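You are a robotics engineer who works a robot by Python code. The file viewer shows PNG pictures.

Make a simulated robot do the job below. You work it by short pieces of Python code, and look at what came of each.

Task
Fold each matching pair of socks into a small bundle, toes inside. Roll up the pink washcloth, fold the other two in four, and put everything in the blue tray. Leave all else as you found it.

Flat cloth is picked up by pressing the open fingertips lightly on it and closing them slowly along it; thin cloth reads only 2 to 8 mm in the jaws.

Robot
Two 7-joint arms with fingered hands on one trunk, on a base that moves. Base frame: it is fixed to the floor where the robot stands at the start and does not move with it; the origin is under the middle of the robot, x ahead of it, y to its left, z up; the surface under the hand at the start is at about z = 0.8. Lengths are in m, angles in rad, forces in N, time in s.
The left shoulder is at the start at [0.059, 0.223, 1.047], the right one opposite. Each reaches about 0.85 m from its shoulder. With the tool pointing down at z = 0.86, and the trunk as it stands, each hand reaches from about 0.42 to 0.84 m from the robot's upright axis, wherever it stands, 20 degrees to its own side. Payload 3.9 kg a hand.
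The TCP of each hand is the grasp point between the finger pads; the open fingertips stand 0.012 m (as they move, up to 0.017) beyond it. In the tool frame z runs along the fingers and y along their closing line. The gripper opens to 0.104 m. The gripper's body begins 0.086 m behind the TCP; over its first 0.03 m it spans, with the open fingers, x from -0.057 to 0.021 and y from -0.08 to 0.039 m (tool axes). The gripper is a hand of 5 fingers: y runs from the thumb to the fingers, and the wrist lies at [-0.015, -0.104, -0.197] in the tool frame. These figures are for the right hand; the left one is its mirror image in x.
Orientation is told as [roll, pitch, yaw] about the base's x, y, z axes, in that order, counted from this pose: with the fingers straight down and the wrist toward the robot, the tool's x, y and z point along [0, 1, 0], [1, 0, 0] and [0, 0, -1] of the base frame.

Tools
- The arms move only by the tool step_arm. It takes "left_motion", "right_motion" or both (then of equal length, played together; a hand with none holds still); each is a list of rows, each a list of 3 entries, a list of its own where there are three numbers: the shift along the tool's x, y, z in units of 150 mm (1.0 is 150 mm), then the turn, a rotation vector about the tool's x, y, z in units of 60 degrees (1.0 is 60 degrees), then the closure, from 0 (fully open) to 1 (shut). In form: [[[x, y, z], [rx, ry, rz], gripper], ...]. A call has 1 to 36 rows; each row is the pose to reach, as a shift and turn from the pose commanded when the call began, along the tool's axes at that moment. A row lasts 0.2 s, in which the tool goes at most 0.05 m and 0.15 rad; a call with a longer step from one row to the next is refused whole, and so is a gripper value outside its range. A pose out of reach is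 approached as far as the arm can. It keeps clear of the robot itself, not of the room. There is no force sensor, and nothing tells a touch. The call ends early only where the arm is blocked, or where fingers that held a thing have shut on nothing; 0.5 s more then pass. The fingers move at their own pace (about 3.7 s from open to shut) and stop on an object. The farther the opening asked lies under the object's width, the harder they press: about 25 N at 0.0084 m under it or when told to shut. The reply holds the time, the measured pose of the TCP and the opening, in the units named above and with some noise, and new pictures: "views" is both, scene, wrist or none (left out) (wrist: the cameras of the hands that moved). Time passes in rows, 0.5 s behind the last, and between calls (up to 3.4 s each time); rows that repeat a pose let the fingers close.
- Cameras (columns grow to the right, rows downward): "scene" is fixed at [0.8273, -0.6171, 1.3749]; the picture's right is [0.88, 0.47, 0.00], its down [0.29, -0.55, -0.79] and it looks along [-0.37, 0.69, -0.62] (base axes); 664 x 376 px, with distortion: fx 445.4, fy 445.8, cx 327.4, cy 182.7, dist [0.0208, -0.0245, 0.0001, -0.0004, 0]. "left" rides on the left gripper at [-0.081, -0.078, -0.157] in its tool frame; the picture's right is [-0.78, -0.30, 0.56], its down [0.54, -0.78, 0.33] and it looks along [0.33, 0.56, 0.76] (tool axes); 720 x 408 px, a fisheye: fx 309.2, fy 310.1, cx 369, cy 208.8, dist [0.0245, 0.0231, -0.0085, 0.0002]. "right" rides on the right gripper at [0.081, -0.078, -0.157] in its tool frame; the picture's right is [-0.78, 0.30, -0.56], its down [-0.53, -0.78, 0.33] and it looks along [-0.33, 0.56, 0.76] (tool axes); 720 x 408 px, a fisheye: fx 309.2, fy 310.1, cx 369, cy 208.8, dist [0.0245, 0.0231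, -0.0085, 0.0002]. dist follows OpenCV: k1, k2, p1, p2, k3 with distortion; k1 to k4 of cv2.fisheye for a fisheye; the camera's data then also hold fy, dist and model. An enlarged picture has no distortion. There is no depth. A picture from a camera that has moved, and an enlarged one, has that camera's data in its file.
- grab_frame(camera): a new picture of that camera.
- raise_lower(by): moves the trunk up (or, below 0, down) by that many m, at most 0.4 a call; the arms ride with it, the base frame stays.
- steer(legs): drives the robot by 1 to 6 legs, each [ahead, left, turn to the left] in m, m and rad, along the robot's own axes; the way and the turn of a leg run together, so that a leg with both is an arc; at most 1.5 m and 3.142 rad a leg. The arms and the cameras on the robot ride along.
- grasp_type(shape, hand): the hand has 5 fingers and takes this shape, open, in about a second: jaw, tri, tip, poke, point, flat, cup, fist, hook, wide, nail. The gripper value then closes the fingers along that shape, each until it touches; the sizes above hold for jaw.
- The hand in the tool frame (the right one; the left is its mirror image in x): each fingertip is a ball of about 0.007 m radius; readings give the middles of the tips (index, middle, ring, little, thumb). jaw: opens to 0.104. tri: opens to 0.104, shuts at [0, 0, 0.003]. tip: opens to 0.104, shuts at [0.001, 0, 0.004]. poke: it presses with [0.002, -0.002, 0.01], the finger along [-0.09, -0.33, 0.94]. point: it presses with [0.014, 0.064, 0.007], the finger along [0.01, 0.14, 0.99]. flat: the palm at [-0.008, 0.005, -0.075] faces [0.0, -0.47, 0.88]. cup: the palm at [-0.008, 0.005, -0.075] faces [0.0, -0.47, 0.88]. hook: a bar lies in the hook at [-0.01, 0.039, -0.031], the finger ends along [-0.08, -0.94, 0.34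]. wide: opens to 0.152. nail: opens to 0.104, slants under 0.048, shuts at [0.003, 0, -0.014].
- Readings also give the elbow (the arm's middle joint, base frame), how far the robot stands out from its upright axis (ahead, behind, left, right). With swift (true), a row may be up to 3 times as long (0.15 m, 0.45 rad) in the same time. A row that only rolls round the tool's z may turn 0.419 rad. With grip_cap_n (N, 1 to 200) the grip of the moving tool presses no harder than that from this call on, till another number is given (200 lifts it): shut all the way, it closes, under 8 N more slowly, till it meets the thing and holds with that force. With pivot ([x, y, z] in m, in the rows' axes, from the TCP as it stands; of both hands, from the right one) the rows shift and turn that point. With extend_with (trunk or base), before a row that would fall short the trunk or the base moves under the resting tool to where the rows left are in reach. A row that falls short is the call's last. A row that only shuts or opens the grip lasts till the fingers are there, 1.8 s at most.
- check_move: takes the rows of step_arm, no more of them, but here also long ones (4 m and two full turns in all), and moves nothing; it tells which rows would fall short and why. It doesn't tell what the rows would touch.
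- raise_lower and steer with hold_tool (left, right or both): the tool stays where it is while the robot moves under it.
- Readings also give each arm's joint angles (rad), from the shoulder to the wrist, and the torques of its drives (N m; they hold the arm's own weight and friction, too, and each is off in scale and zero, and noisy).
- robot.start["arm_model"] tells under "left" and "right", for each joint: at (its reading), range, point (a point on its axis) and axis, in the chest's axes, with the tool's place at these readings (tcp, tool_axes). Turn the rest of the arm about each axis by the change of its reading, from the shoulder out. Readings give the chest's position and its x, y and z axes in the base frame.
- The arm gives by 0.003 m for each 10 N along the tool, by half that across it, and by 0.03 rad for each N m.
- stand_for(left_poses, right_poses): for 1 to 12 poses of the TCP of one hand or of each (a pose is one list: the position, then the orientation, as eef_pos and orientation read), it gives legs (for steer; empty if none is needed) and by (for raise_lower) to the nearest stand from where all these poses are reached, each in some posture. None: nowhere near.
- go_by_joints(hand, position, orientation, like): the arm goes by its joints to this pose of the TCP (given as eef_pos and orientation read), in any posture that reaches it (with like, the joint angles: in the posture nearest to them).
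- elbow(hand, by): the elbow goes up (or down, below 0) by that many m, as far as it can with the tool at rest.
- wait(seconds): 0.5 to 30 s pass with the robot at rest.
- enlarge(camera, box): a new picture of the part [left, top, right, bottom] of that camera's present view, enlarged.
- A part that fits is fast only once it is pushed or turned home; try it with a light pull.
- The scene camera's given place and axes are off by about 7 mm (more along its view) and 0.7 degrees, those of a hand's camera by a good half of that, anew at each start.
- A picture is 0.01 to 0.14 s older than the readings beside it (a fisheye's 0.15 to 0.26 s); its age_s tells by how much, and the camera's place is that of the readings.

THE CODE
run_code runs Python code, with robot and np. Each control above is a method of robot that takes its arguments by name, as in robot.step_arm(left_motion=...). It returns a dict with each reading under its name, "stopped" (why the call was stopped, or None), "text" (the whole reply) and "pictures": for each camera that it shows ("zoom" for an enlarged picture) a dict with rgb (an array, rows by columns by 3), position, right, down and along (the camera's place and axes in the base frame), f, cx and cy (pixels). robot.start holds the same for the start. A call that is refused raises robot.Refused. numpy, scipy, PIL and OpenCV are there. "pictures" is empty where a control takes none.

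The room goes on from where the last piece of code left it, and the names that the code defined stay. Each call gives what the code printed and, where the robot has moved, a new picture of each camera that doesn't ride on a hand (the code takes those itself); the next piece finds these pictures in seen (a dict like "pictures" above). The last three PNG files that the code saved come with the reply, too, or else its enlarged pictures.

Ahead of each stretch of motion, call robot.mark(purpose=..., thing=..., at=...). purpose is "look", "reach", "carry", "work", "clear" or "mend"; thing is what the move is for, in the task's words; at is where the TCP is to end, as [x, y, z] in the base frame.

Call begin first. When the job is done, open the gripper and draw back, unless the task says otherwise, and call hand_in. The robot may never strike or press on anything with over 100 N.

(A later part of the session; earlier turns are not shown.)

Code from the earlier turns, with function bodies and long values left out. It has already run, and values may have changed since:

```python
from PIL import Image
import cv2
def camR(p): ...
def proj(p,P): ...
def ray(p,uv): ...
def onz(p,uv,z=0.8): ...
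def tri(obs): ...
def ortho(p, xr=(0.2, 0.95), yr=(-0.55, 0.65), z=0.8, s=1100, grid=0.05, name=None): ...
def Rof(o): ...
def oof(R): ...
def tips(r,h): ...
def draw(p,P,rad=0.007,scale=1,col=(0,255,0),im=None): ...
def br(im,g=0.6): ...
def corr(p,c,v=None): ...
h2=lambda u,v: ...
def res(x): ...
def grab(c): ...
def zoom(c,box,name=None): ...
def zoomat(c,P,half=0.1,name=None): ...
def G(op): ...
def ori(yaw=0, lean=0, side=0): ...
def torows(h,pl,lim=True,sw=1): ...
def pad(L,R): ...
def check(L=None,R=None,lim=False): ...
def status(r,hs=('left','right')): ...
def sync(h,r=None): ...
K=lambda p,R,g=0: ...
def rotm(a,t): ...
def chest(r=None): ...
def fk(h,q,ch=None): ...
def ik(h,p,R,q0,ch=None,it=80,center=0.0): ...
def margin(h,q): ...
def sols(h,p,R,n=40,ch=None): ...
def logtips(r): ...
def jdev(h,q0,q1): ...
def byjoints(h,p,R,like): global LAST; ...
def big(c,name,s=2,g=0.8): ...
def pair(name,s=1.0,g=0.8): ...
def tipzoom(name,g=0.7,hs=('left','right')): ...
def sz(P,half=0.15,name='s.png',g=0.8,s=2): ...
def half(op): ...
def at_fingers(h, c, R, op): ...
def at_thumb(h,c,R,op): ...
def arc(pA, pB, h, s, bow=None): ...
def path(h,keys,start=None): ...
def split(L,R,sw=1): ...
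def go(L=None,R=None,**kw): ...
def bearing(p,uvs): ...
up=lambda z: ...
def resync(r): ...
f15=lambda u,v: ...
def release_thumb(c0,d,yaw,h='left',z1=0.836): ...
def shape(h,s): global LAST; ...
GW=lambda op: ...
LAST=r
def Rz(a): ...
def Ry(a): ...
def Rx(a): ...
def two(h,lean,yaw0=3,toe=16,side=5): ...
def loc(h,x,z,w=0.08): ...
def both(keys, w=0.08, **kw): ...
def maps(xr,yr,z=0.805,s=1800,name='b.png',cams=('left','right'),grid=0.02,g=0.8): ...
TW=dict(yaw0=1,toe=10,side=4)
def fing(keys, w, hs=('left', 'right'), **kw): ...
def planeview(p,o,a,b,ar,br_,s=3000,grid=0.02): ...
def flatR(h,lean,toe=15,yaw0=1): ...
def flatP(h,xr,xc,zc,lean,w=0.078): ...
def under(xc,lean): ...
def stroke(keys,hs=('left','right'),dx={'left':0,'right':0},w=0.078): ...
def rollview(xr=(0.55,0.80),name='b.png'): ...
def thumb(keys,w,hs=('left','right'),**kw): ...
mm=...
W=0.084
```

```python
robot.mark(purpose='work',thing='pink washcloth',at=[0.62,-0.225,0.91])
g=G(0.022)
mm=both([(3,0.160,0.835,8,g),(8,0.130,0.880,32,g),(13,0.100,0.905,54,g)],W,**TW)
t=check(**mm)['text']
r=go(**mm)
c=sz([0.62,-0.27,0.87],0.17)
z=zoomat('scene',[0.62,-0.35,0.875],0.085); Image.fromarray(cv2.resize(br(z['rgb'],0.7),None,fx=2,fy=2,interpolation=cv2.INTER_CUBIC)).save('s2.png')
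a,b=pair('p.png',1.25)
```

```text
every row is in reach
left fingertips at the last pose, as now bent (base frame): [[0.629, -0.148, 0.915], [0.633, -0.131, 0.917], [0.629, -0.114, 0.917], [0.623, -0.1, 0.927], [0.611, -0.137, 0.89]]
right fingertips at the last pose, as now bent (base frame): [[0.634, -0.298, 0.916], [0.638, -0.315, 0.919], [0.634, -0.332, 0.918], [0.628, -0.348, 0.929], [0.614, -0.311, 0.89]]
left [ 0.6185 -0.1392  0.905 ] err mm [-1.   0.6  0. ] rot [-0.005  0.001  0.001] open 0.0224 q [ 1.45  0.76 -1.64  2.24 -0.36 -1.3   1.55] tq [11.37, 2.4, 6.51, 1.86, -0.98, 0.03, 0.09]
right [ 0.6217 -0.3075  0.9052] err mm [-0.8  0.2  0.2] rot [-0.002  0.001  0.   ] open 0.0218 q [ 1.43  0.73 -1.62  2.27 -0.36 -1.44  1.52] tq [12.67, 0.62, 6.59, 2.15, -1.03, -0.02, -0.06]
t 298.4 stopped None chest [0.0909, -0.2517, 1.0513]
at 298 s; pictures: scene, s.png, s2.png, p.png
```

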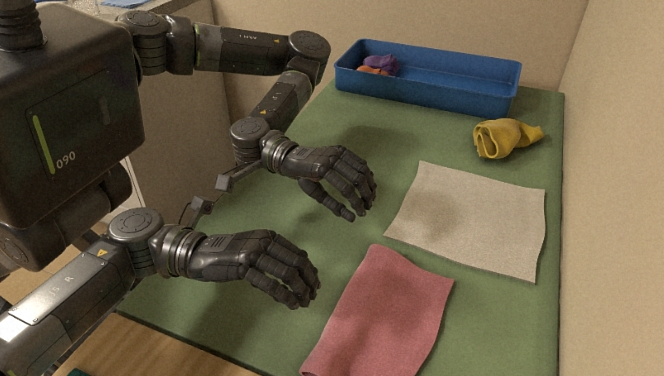

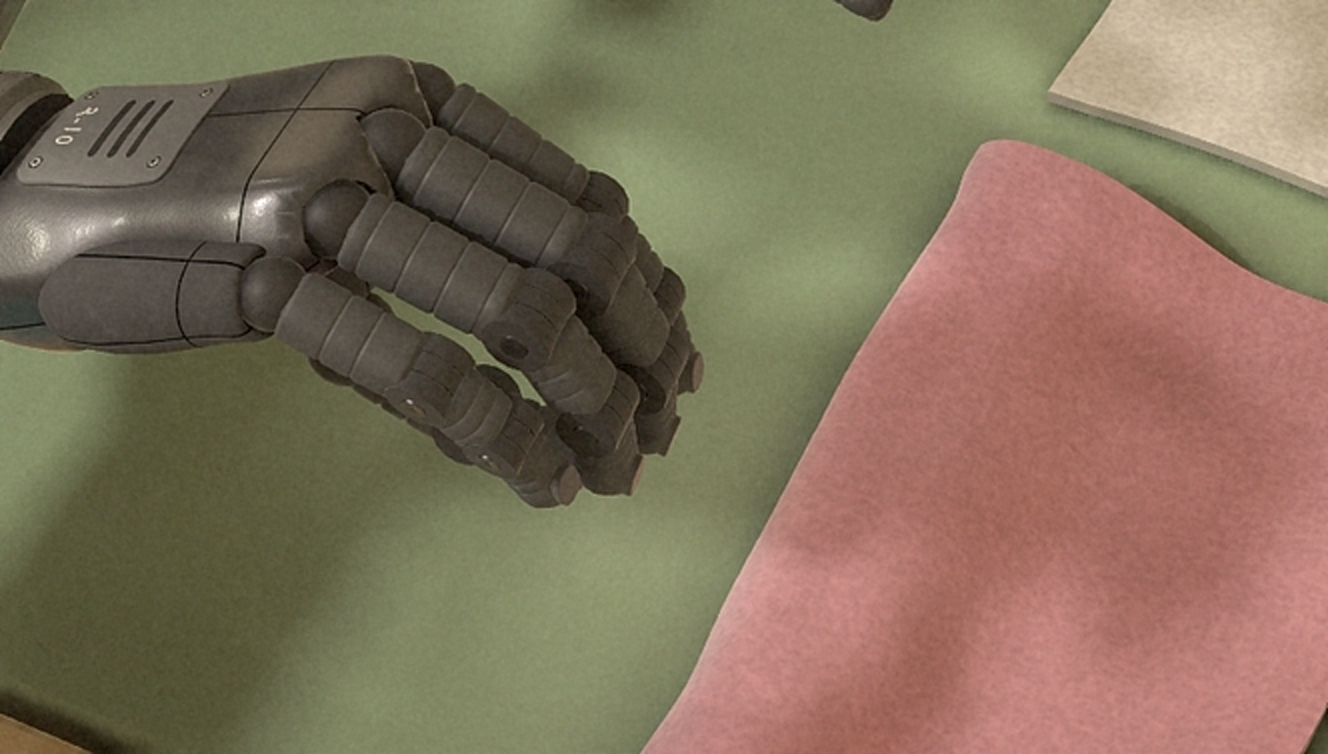

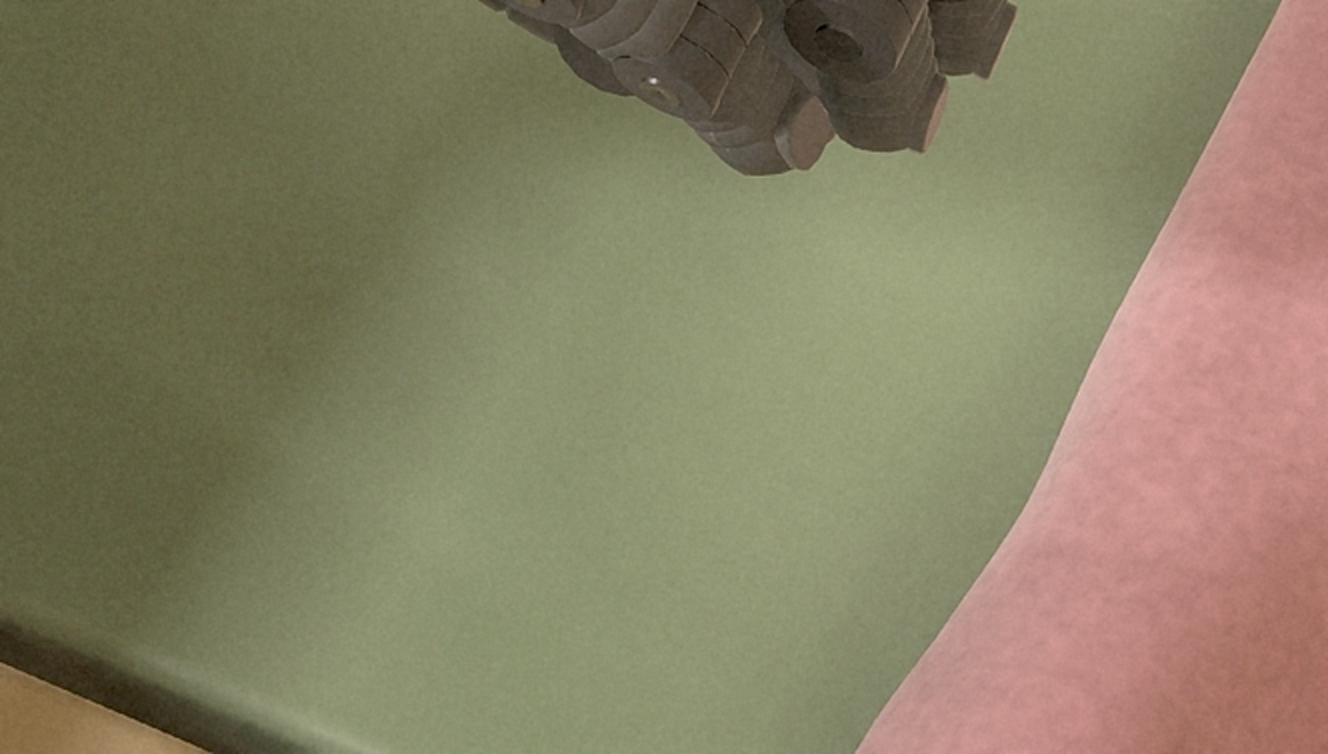

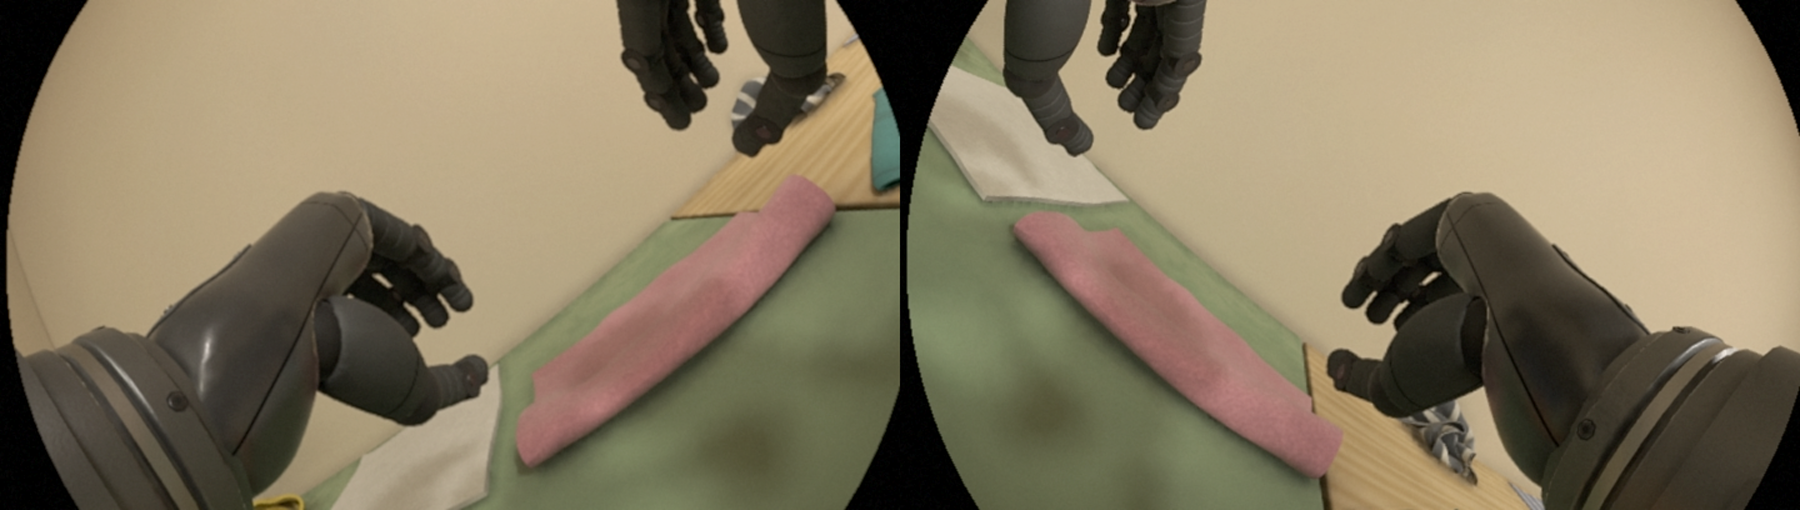

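```python
z=zoom('scene',[280,313,391,376]); Image.fromarray(cv2.resize(br(z['rgb'],0.7),None,fx=2,fy=2,interpolation=cv2.INTER_CUBIC)).save('s.png')
maps((0.60,0.84),(-0.38,-0.06),z=0.81,s=2000,name='b.png',cams=('scene','left'))
ims=[br(zoom('left',[390,290,490,390])['rgb'],0.7),br(zoom('right',[270,290,370,390])['rgb'],0.7)]
Image.fromarray(np.hstack(ims)).save('t.png')
```

```text
at 298 s; pictures: s.png, b.png, t.png
```

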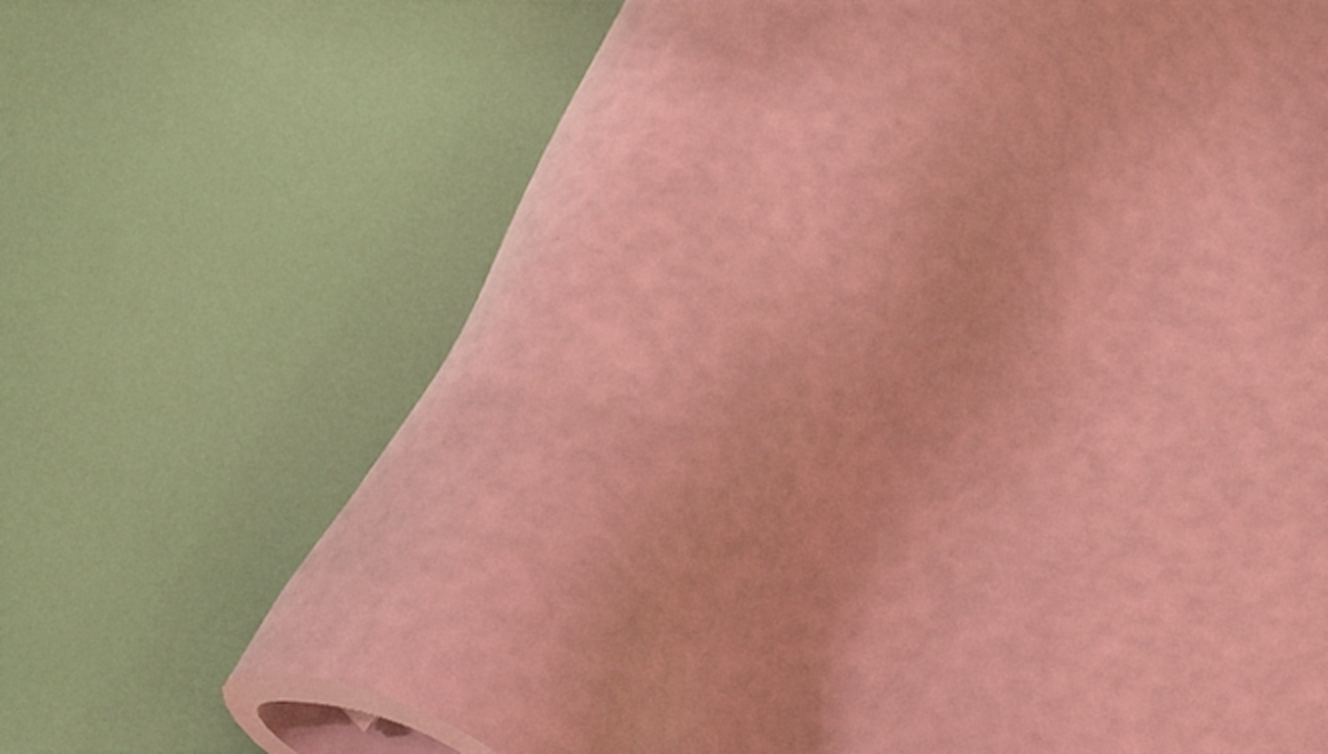

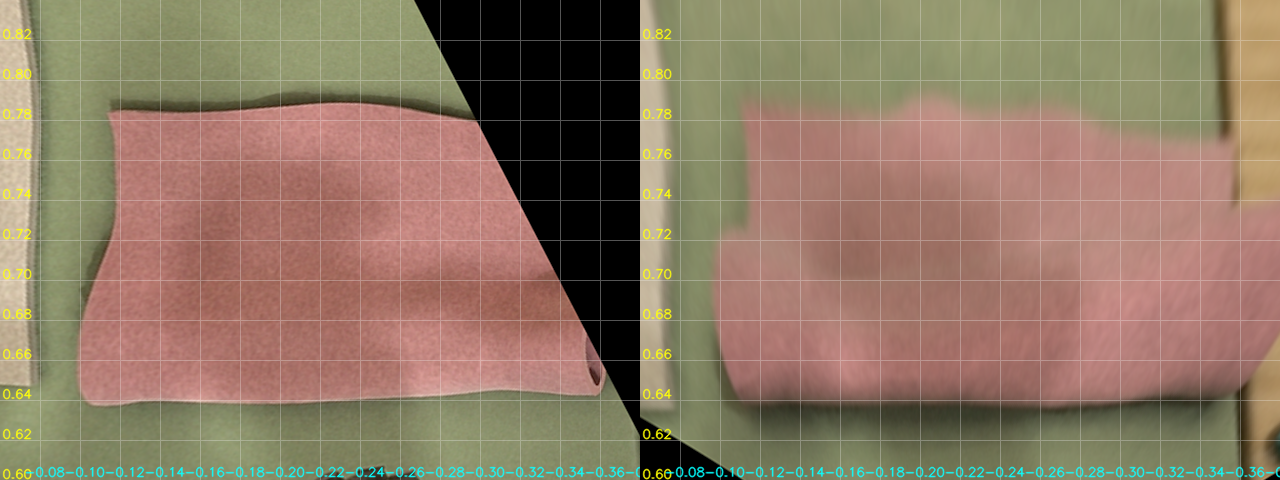

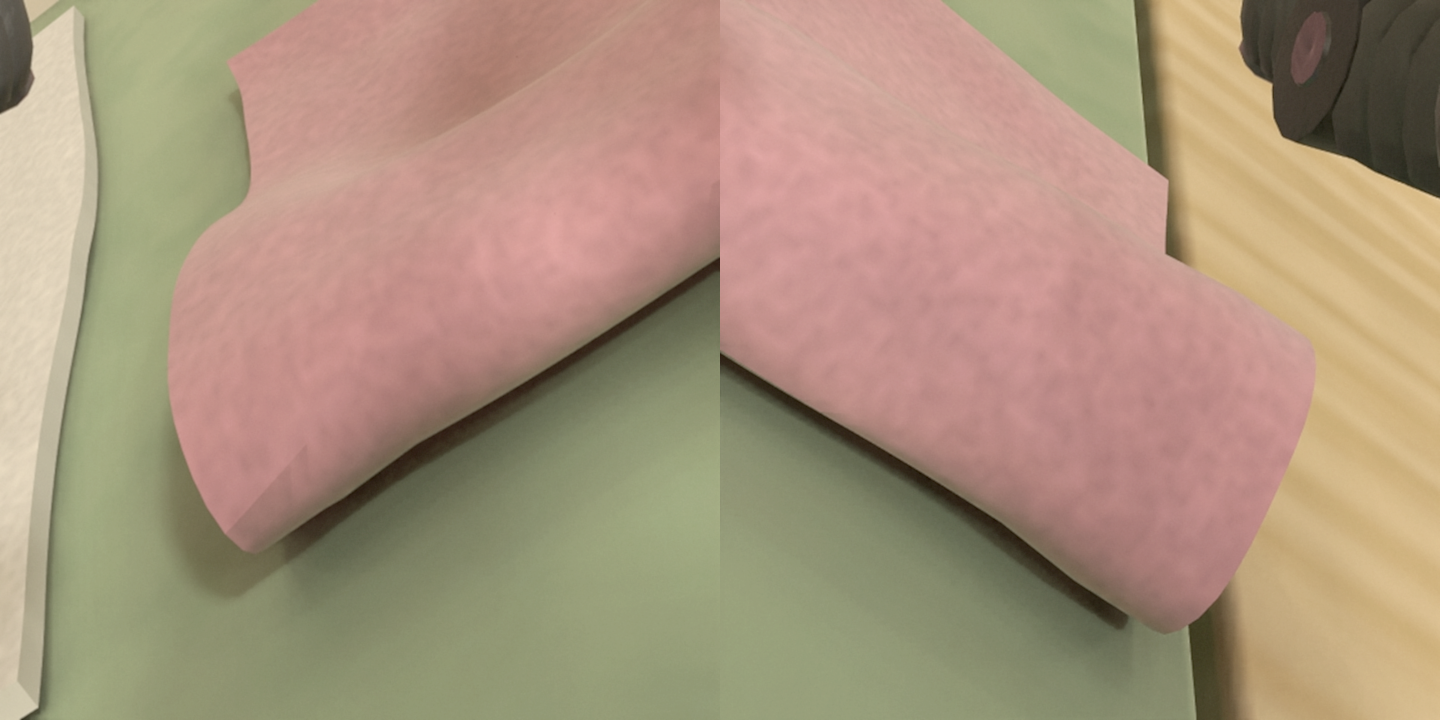

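```python
robot.mark(purpose='mend',thing='pink washcloth',at=[0.662,-0.226,0.82])
O=np.array([0.521,-0.2265,0.0])
r=go(**both([(7,0.136,0.856,10,G(0.056)),(11,0.1415,0.824,2,G(0.060)),(13,0.1415,0.8155,2,G(0.060)),(20,0.1415,0.8155,2,G(0.026)),(22,0.1415,0.821,2,G(0.019)),(26,0.1415,0.822,2,1.0),(28,0.1415,0.822,2,1.0)],W,**TW),grip_cap_n=8)
for h in ('left','right'): print(h,np.round(tips(LAST,h),4))
c=sz([0.67,-0.24,0.82],0.2)
z=zoom('scene',[280,313,391,376]); Image.fromarray(cv2.resize(br(z['rgb'],0.7),None,fx=1.5,fy=1.5,interpolation=cv2.INTER_CUBIC)).save('s2.png')
a,b=pair('p.png',1.25)
```

```text
left [ 0.6605 -0.1395  0.8216] err mm [-0.5  0.5 -0.4] rot [-0.004  0.     0.   ] open 0.0148 q [ 1.68  0.59 -1.57  1.7   0.97 -1.09  1.06] tq [14.39, 1.69, 7.24, -0.03, -0.67, 0.17, 0.0]
right [ 0.6636 -0.3082  0.822 ] err mm [-0.3 -0.2  0. ] rot [-0.    -0.004  0.002] open 0.0189 q [ 1.6   0.63 -1.47  1.77  0.88 -1.21  1.12] tq [16.17, 1.16, 7.46, 0.75, -0.69, 0.14, -0.1]
t 305.8 stopped None chest [0.0917, -0.2518, 1.0518]
left [[ 0.675  -0.1472  0.8189]
 [ 0.6781 -0.1314  0.8176]
 [ 0.6756 -0.1137  0.8189]
 [ 0.6799 -0.0988  0.831 ]
 [ 0.6511 -0.1391  0.8192]]
right [[ 0.678  -0.2984  0.8193]
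 [ 0.6839 -0.3153  0.8193]
 [ 0.6821 -0.3333  0.8192]
 [ 0.6863 -0.3484  0.8316]
 [ 0.654  -0.3089  0.8207]]
at 306 s; pictures: scene, s.png, s2.png, p.png
```

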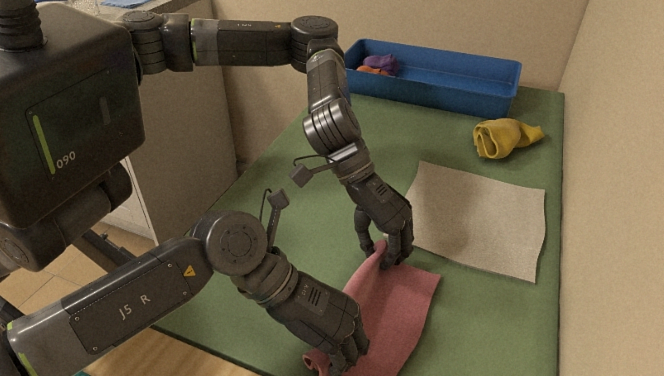

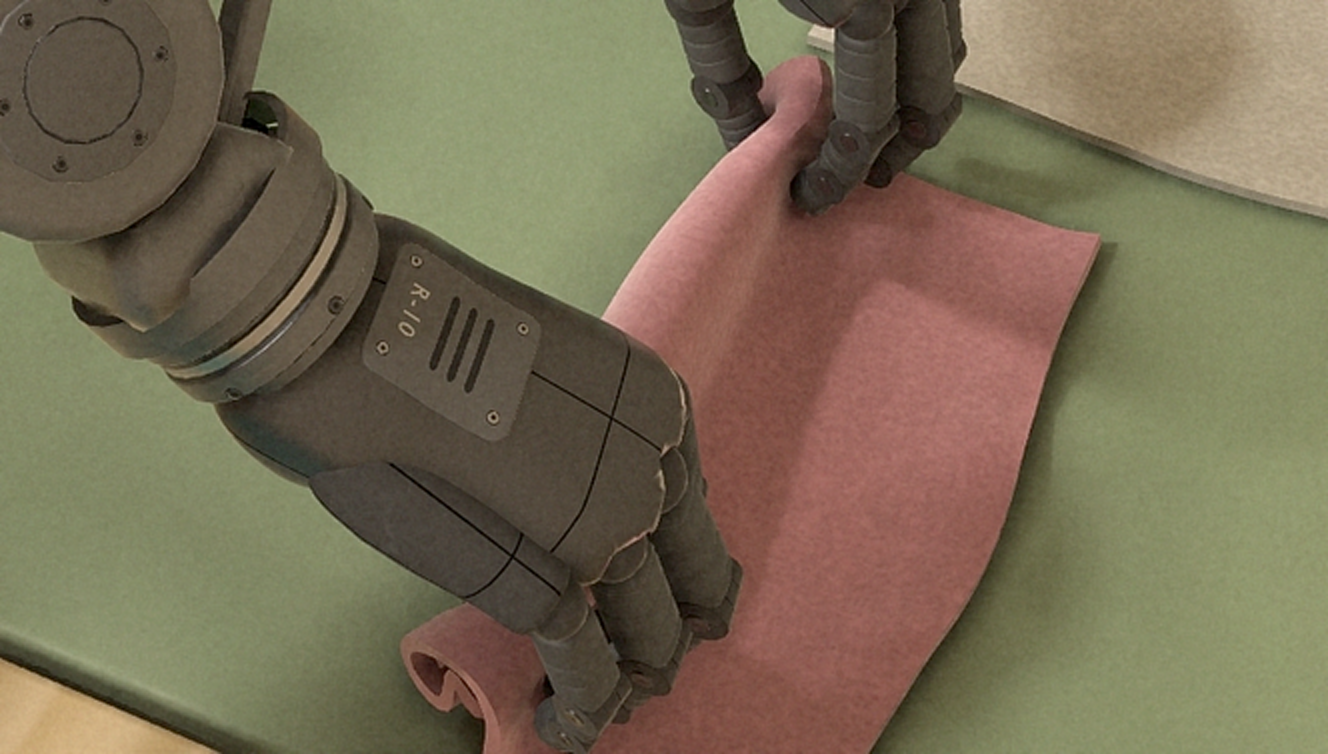

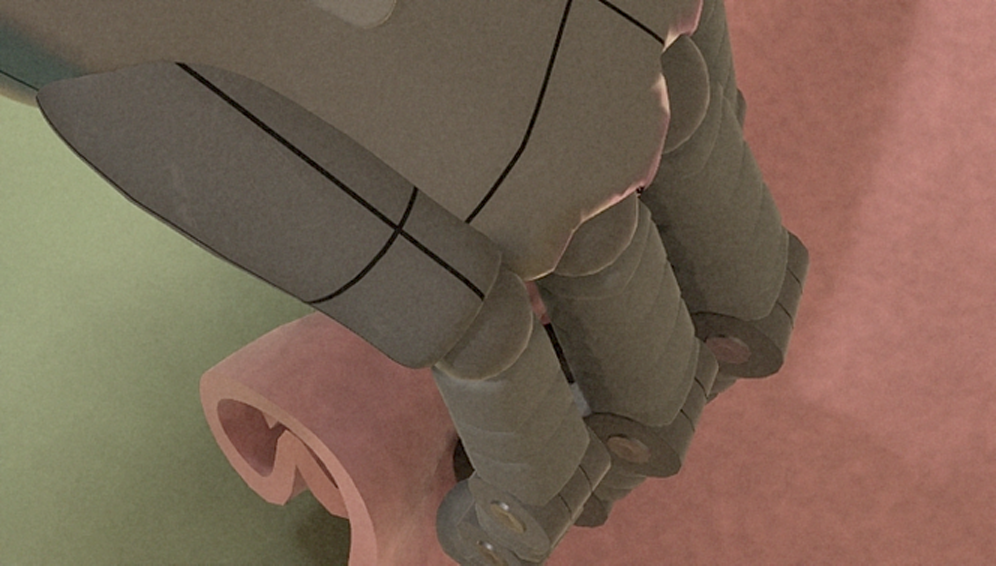

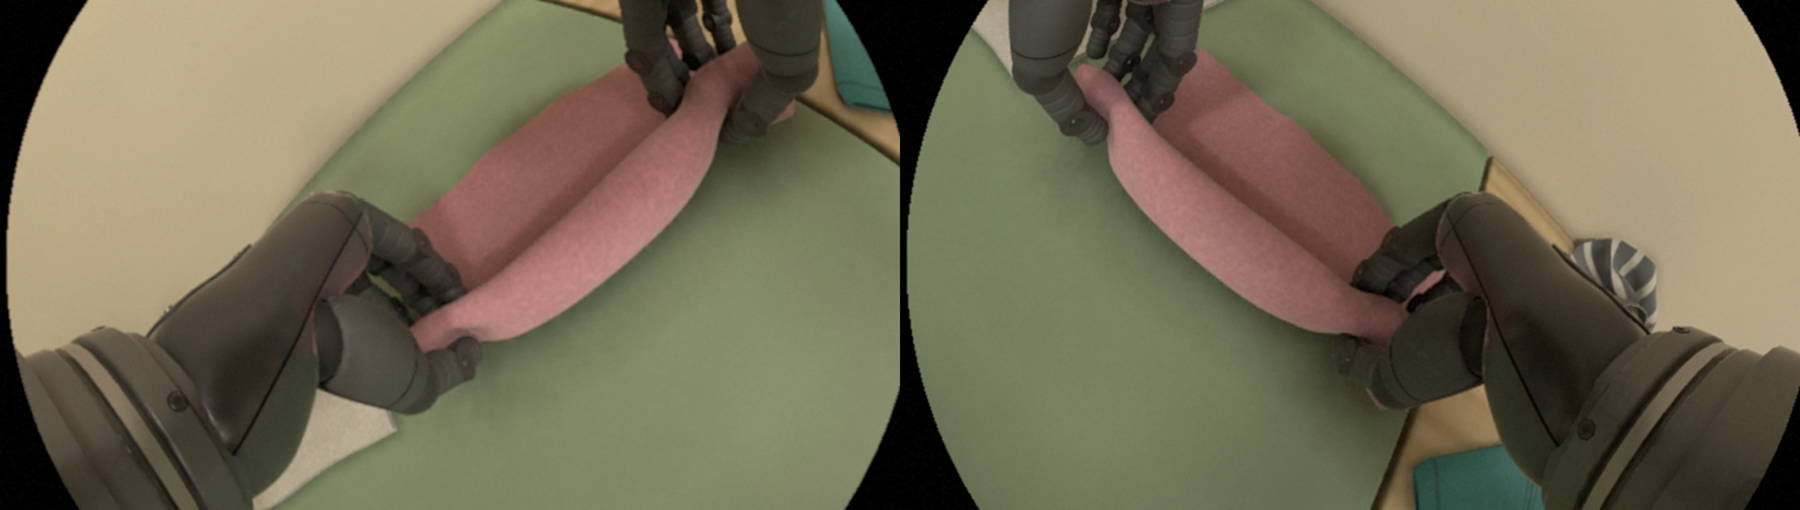

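```python
robot.mark(purpose='work',thing='pink washcloth',at=[0.61,-0.226,0.91])
r=go(**both([(3,0.138,0.840,8,1.0),(8,0.118,0.882,32,1.0),(13,0.095,0.905,54,1.0)],W,**TW))
c=sz([0.62,-0.27,0.87],0.17)
z=zoomat('scene',[0.615,-0.35,0.885],0.085); Image.fromarray(cv2.resize(br(z['rgb'],0.7),None,fx=1.5,fy=1.5,interpolation=cv2.INTER_CUBIC)).save('s2.png')
a,b=pair('p.png',1.25)
```

```text
left [ 0.6132 -0.1405  0.9045] err mm [-1.3  0.4 -0.5] rot [0.001 0.004 0.001] open 0.0127 q [ 1.46  0.75 -1.65  2.25 -0.36 -1.31  1.56] tq [11.37, 1.46, 6.52, 1.11, -1.02, -0.2, -0.04]
right [ 0.6164 -0.309   0.9047] err mm [-1.1 -0.2 -0.3] rot [ 0.     0.    -0.001] open 0.0194 q [ 1.43  0.74 -1.63  2.28 -0.37 -1.45  1.52] tq [12.78, 1.9, 6.5, 2.14, -1.23, -0.2, -0.02]
t 308.9 stopped None chest [0.0905, -0.2518, 1.0519]
at 310 s; pictures: scene, s.png, s2.png, p.png
```

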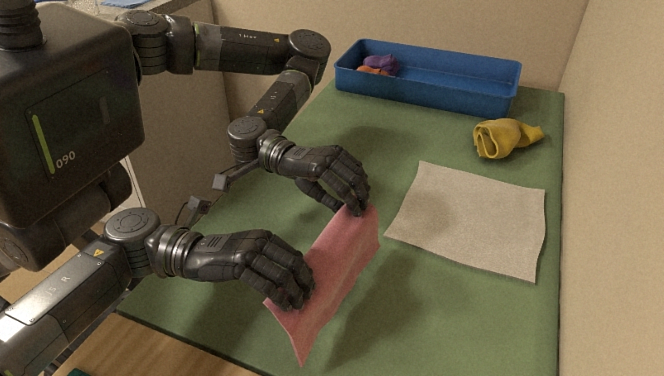

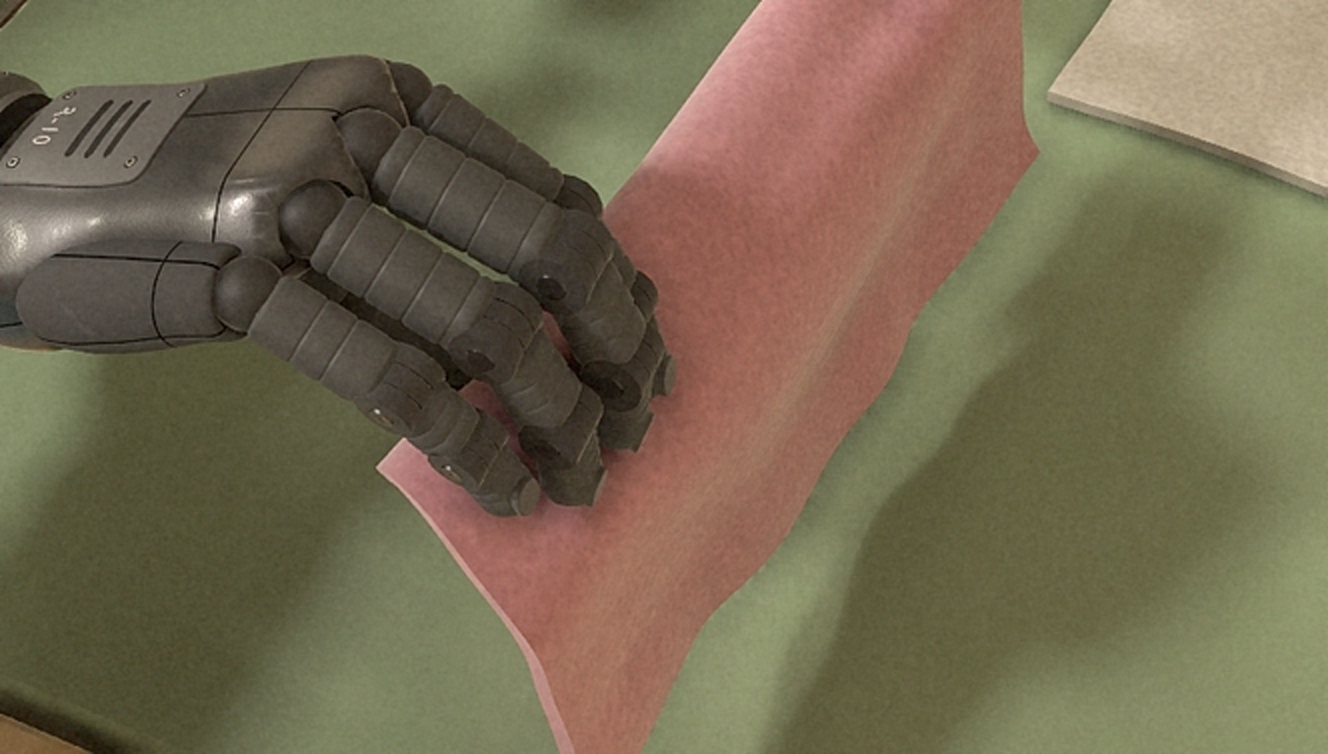

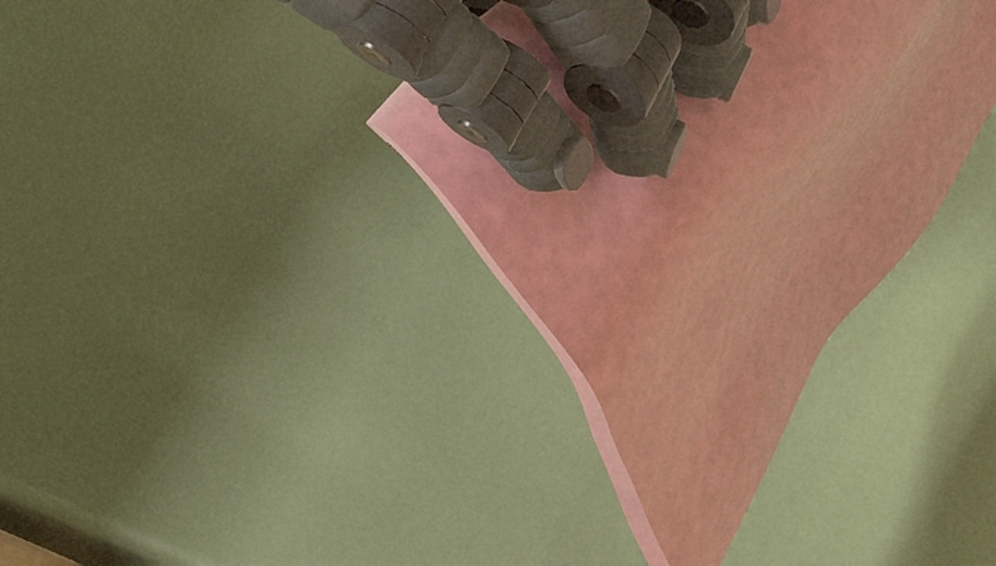

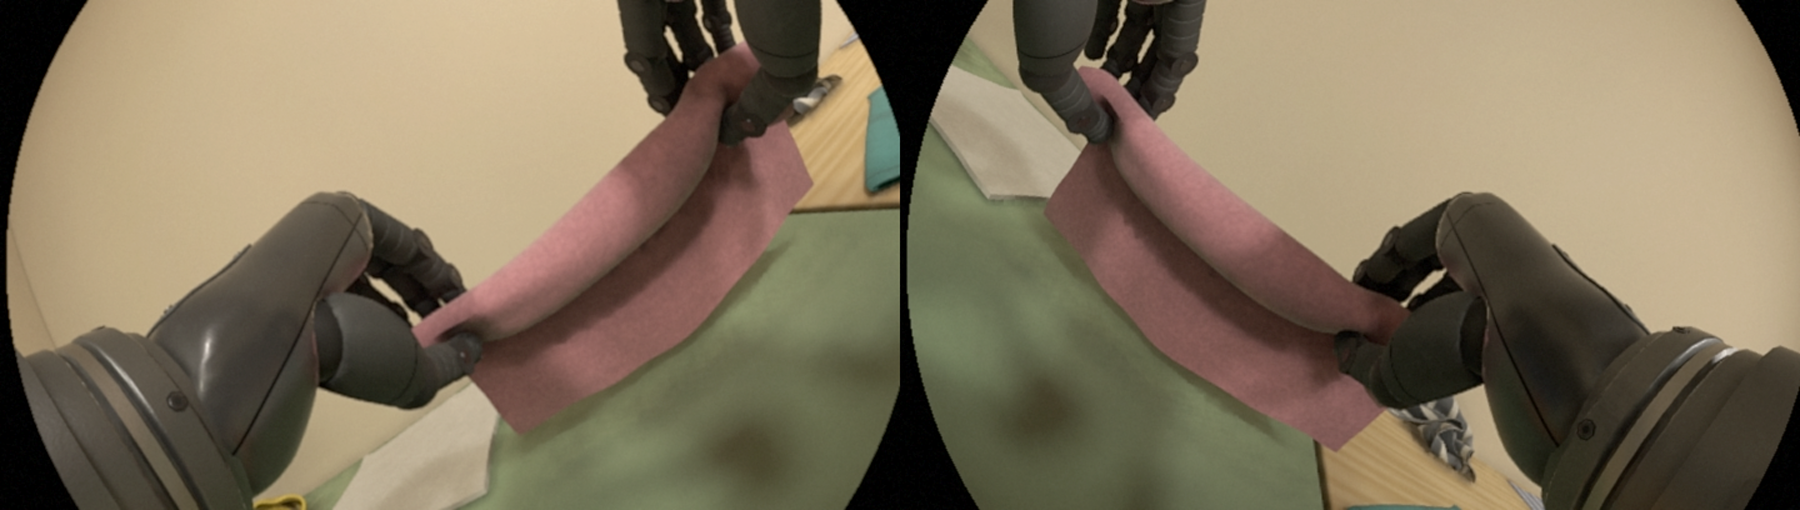

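```python
s=grab('scene')
def q(u,v,right=False): return ((u-(900 if right else 0))/1.25,v/1.25)
print('left corner',tri([(a,q(522,435)),(b,q(1044,208,1))]))
print('right corner',tri([(a,q(813,183)),(b,q(1339,451,1)),(s,(301,366))]))
print('mid?',tri([(a,q(690,335)),(b,q(1163,352,1))]))
print('mid?',tri([(a,q(650,360)),(b,q(1160,350,1))]))
```

```text
left corner (array([ 0.63650531, -0.12126029,  0.83202173]), [np.float64(0.0011084649168277682), np.float64(0.0011084649168277424)])
right corner (array([ 0.64826589, -0.36091029,  0.8292686 ]), [np.float64(0.00039592807206352684), np.float64(0.0010757866127519304), np.float64(0.0010133172122529402)])
mid? (array([ 0.64813138, -0.23492909,  0.81242623]), [np.float64(1.9997074325157616e-05), np.float64(1.9997074325261276e-05)])
mid? (array([ 0.84281314, -0.21198207,  0.71152131]), [np.float64(0.0024844967722613327), np.float64(0.0024844967722613175)])
at 310 s; pictures: none, as the robot has not moved
```

```python
robot.mark(purpose='work',thing='pink washcloth',at=[0.735,-0.226,0.83])
mm=both([(3,0.103,0.880,54,1.0),(7,0.140,0.871,54,1.0),(11,0.180,0.862,53,1.0),(14,0.205,0.846,52,1.0),(17,0.216,0.831,51,1.0)],W,**TW)
t=check(**mm)['text']
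r=go(**mm)
c=sz([0.70,-0.24,0.82],0.2)
a,b=pair('p.png',1.25)
tipzoom('t.png')
```

```text
every row is in reach
left fingertips at the last pose, as now bent (base frame): [[0.746, -0.147, 0.84], [0.749, -0.13, 0.841], [0.744, -0.112, 0.841], [0.738, -0.098, 0.85], [0.731, -0.138, 0.824]]
right fingertips at the last pose, as now bent (base frame): [[0.75, -0.298, 0.84], [0.753, -0.314, 0.844], [0.752, -0.332, 0.843], [0.746, -0.347, 0.854], [0.733, -0.307, 0.824]]
left [ 0.7352 -0.1384  0.8305] err mm [-0.3  0.3 -0.5] rot [ 0.001  0.    -0.   ] open 0.0117 q [ 1.42  0.6  -1.66  1.72 -0.42 -0.96  1.72] tq [13.83, 1.66, 7.3, 1.2, -0.99, -0.54, 0.08]
right [ 0.7378 -0.3069  0.8309] err mm [-0.6 -0.2 -0.1] rot [-0.004 -0.001 -0.001] open 0.0192 q [ 1.4   0.63 -1.65  1.77 -0.4  -1.08  1.69] tq [16.27, 1.31, 7.26, 2.2, -0.92, -0.51, -0.07]
t 313.8 stopped None chest [0.0917, -0.2518, 1.0517]
at 314 s; pictures: scene, s.png, p.png, t.png
```

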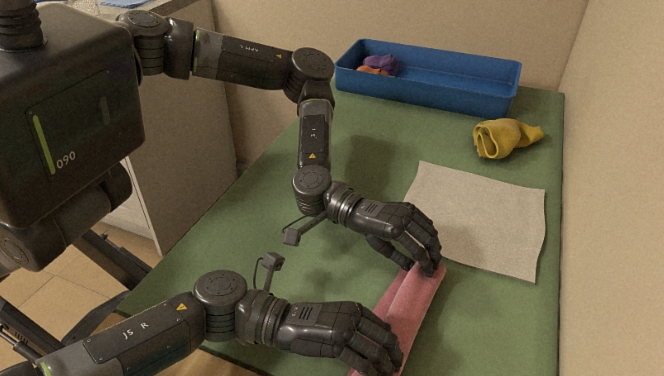

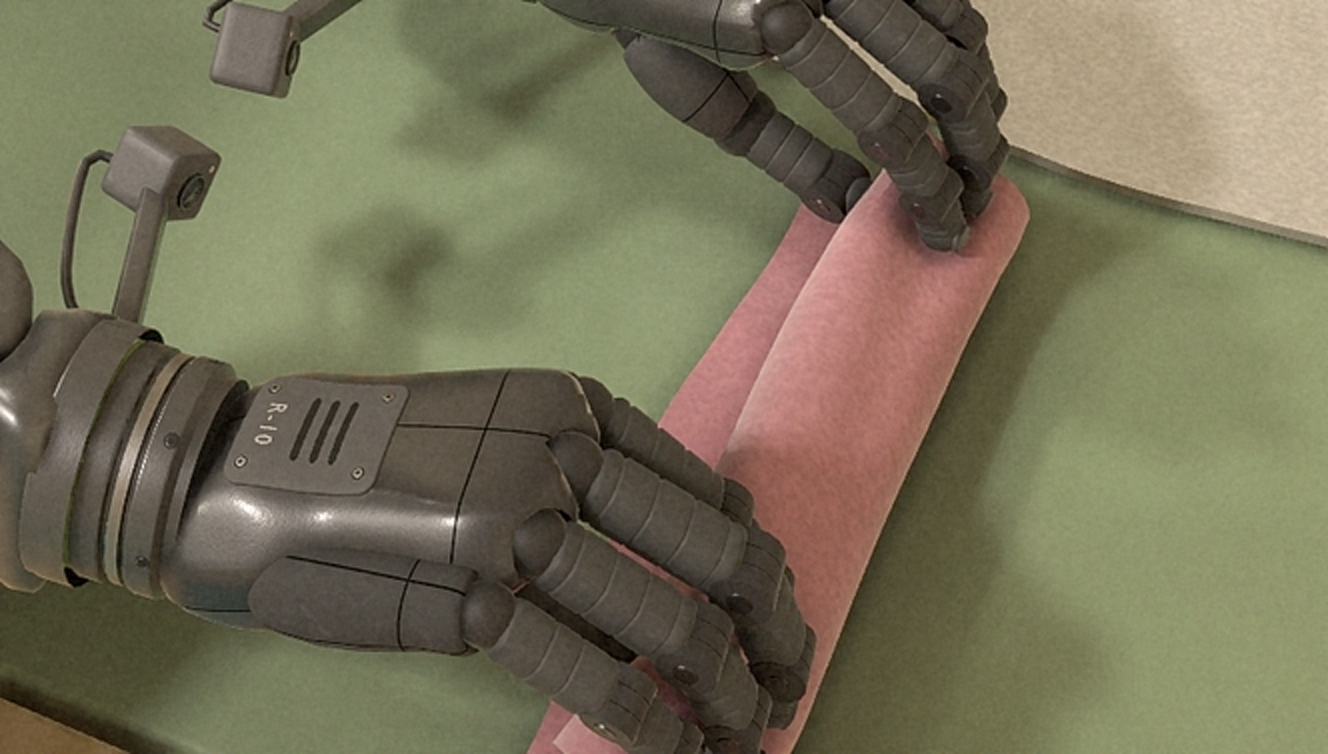

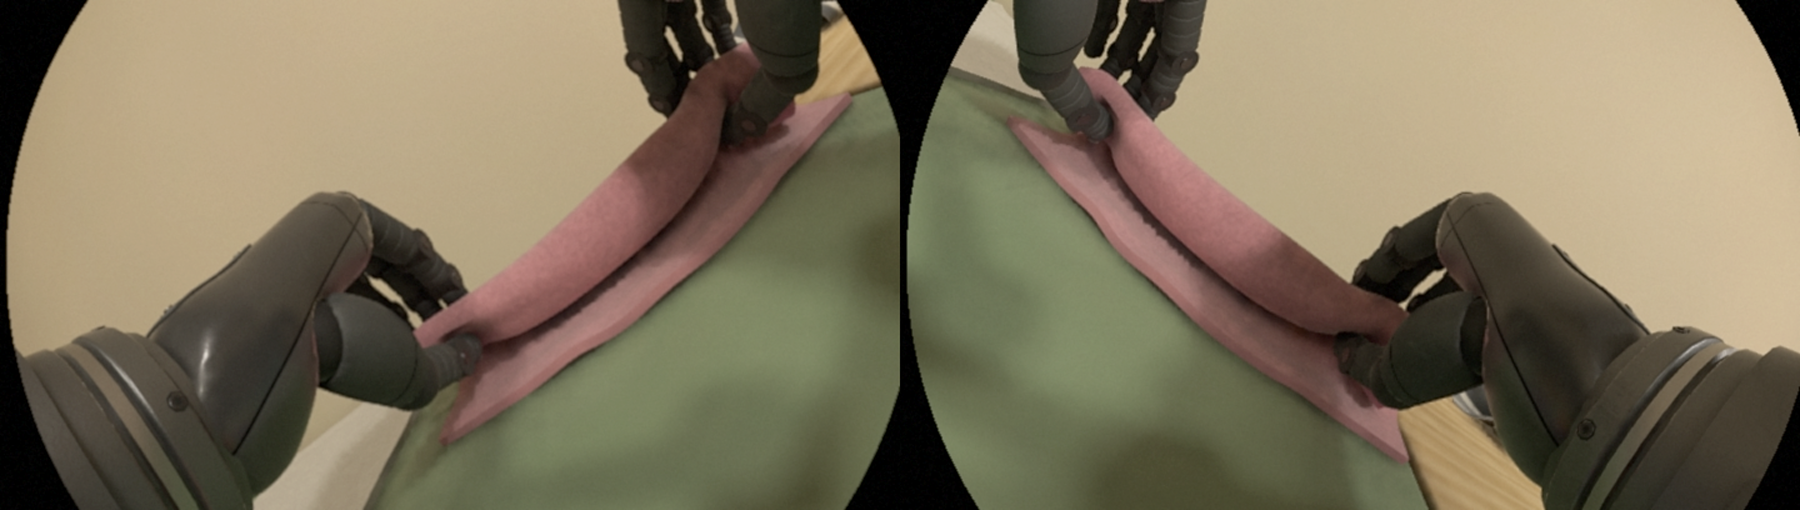

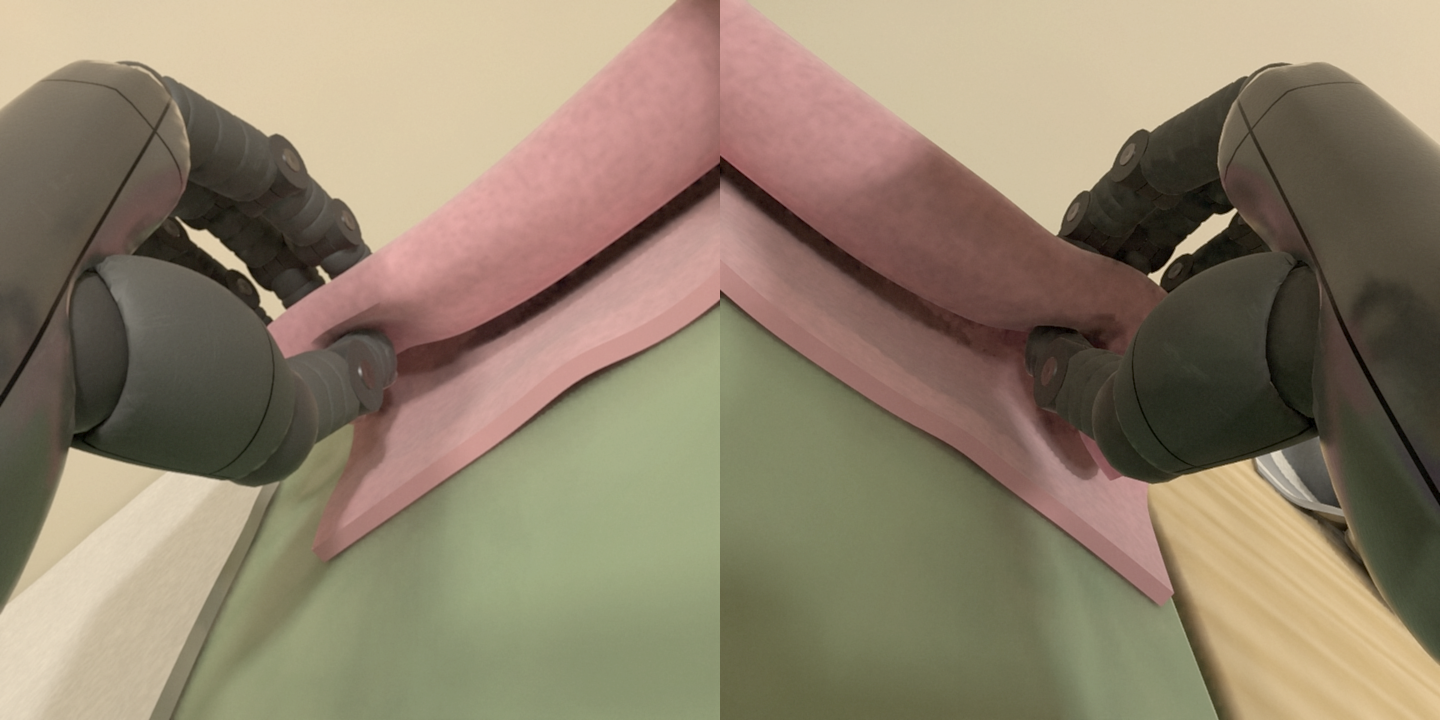

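```python
robot.mark(purpose='work',thing='pink washcloth',at=[0.70,-0.226,0.85])
m1=both([(2,0.2155,0.8270,51,1.0)],W,**TW)
out={}
for h,k in (('left','L'),('right','R')):
    ks=[(2,loc(h,0.2155,0.8275,W),two(h,51,**TW),1.0),(3,loc(h,0.2155,0.8275,W),two(h,51,**TW),G(0.018))]
    for t,x,z,l,op in [(5,0.205,0.8175,50,0.027),(9,0.178,0.8165,47,0.044),(12,0.160,0.822,36,0.058)]:
        R=two(h,l,**TW); ks.append((t,at_thumb(h,loc(h,x,z,W+0.002),R,op),R,G(op)))
    out[k]=path(h,ks)
r=go(**out)
c=sz([0.71,-0.24,0.82],0.2)
a,b=pair('p.png',1.25)
maps((0.64,0.82),(-0.38,-0.06),z=0.815,s=2000,name='b.png',cams=('scene','left'))
```

```text
left [ 0.7062 -0.1429  0.8451] err mm [-0.5  0.4 -0.3] rot [-0.003  0.002  0.001] open 0.0559 q [ 1.57  0.63 -1.66  1.84  0.08 -1.    1.5 ] tq [14.06, 0.81, 7.37, 0.75, -0.84, 0.01, 0.0]
right [ 0.7091 -0.3031  0.8452] err mm [-0.4  0.  -0.2] rot [-0.001  0.003 -0.   ] open 0.0562 q [ 1.53  0.66 -1.61  1.89  0.07 -1.12  1.5 ] tq [15.89, 0.59, 7.56, 1.78, -0.9, -0.05, -0.06]
t 317.1 stopped None chest [0.0918, -0.2518, 1.0512]
at 317 s; pictures: scene, s.png, p.png, b.png
```

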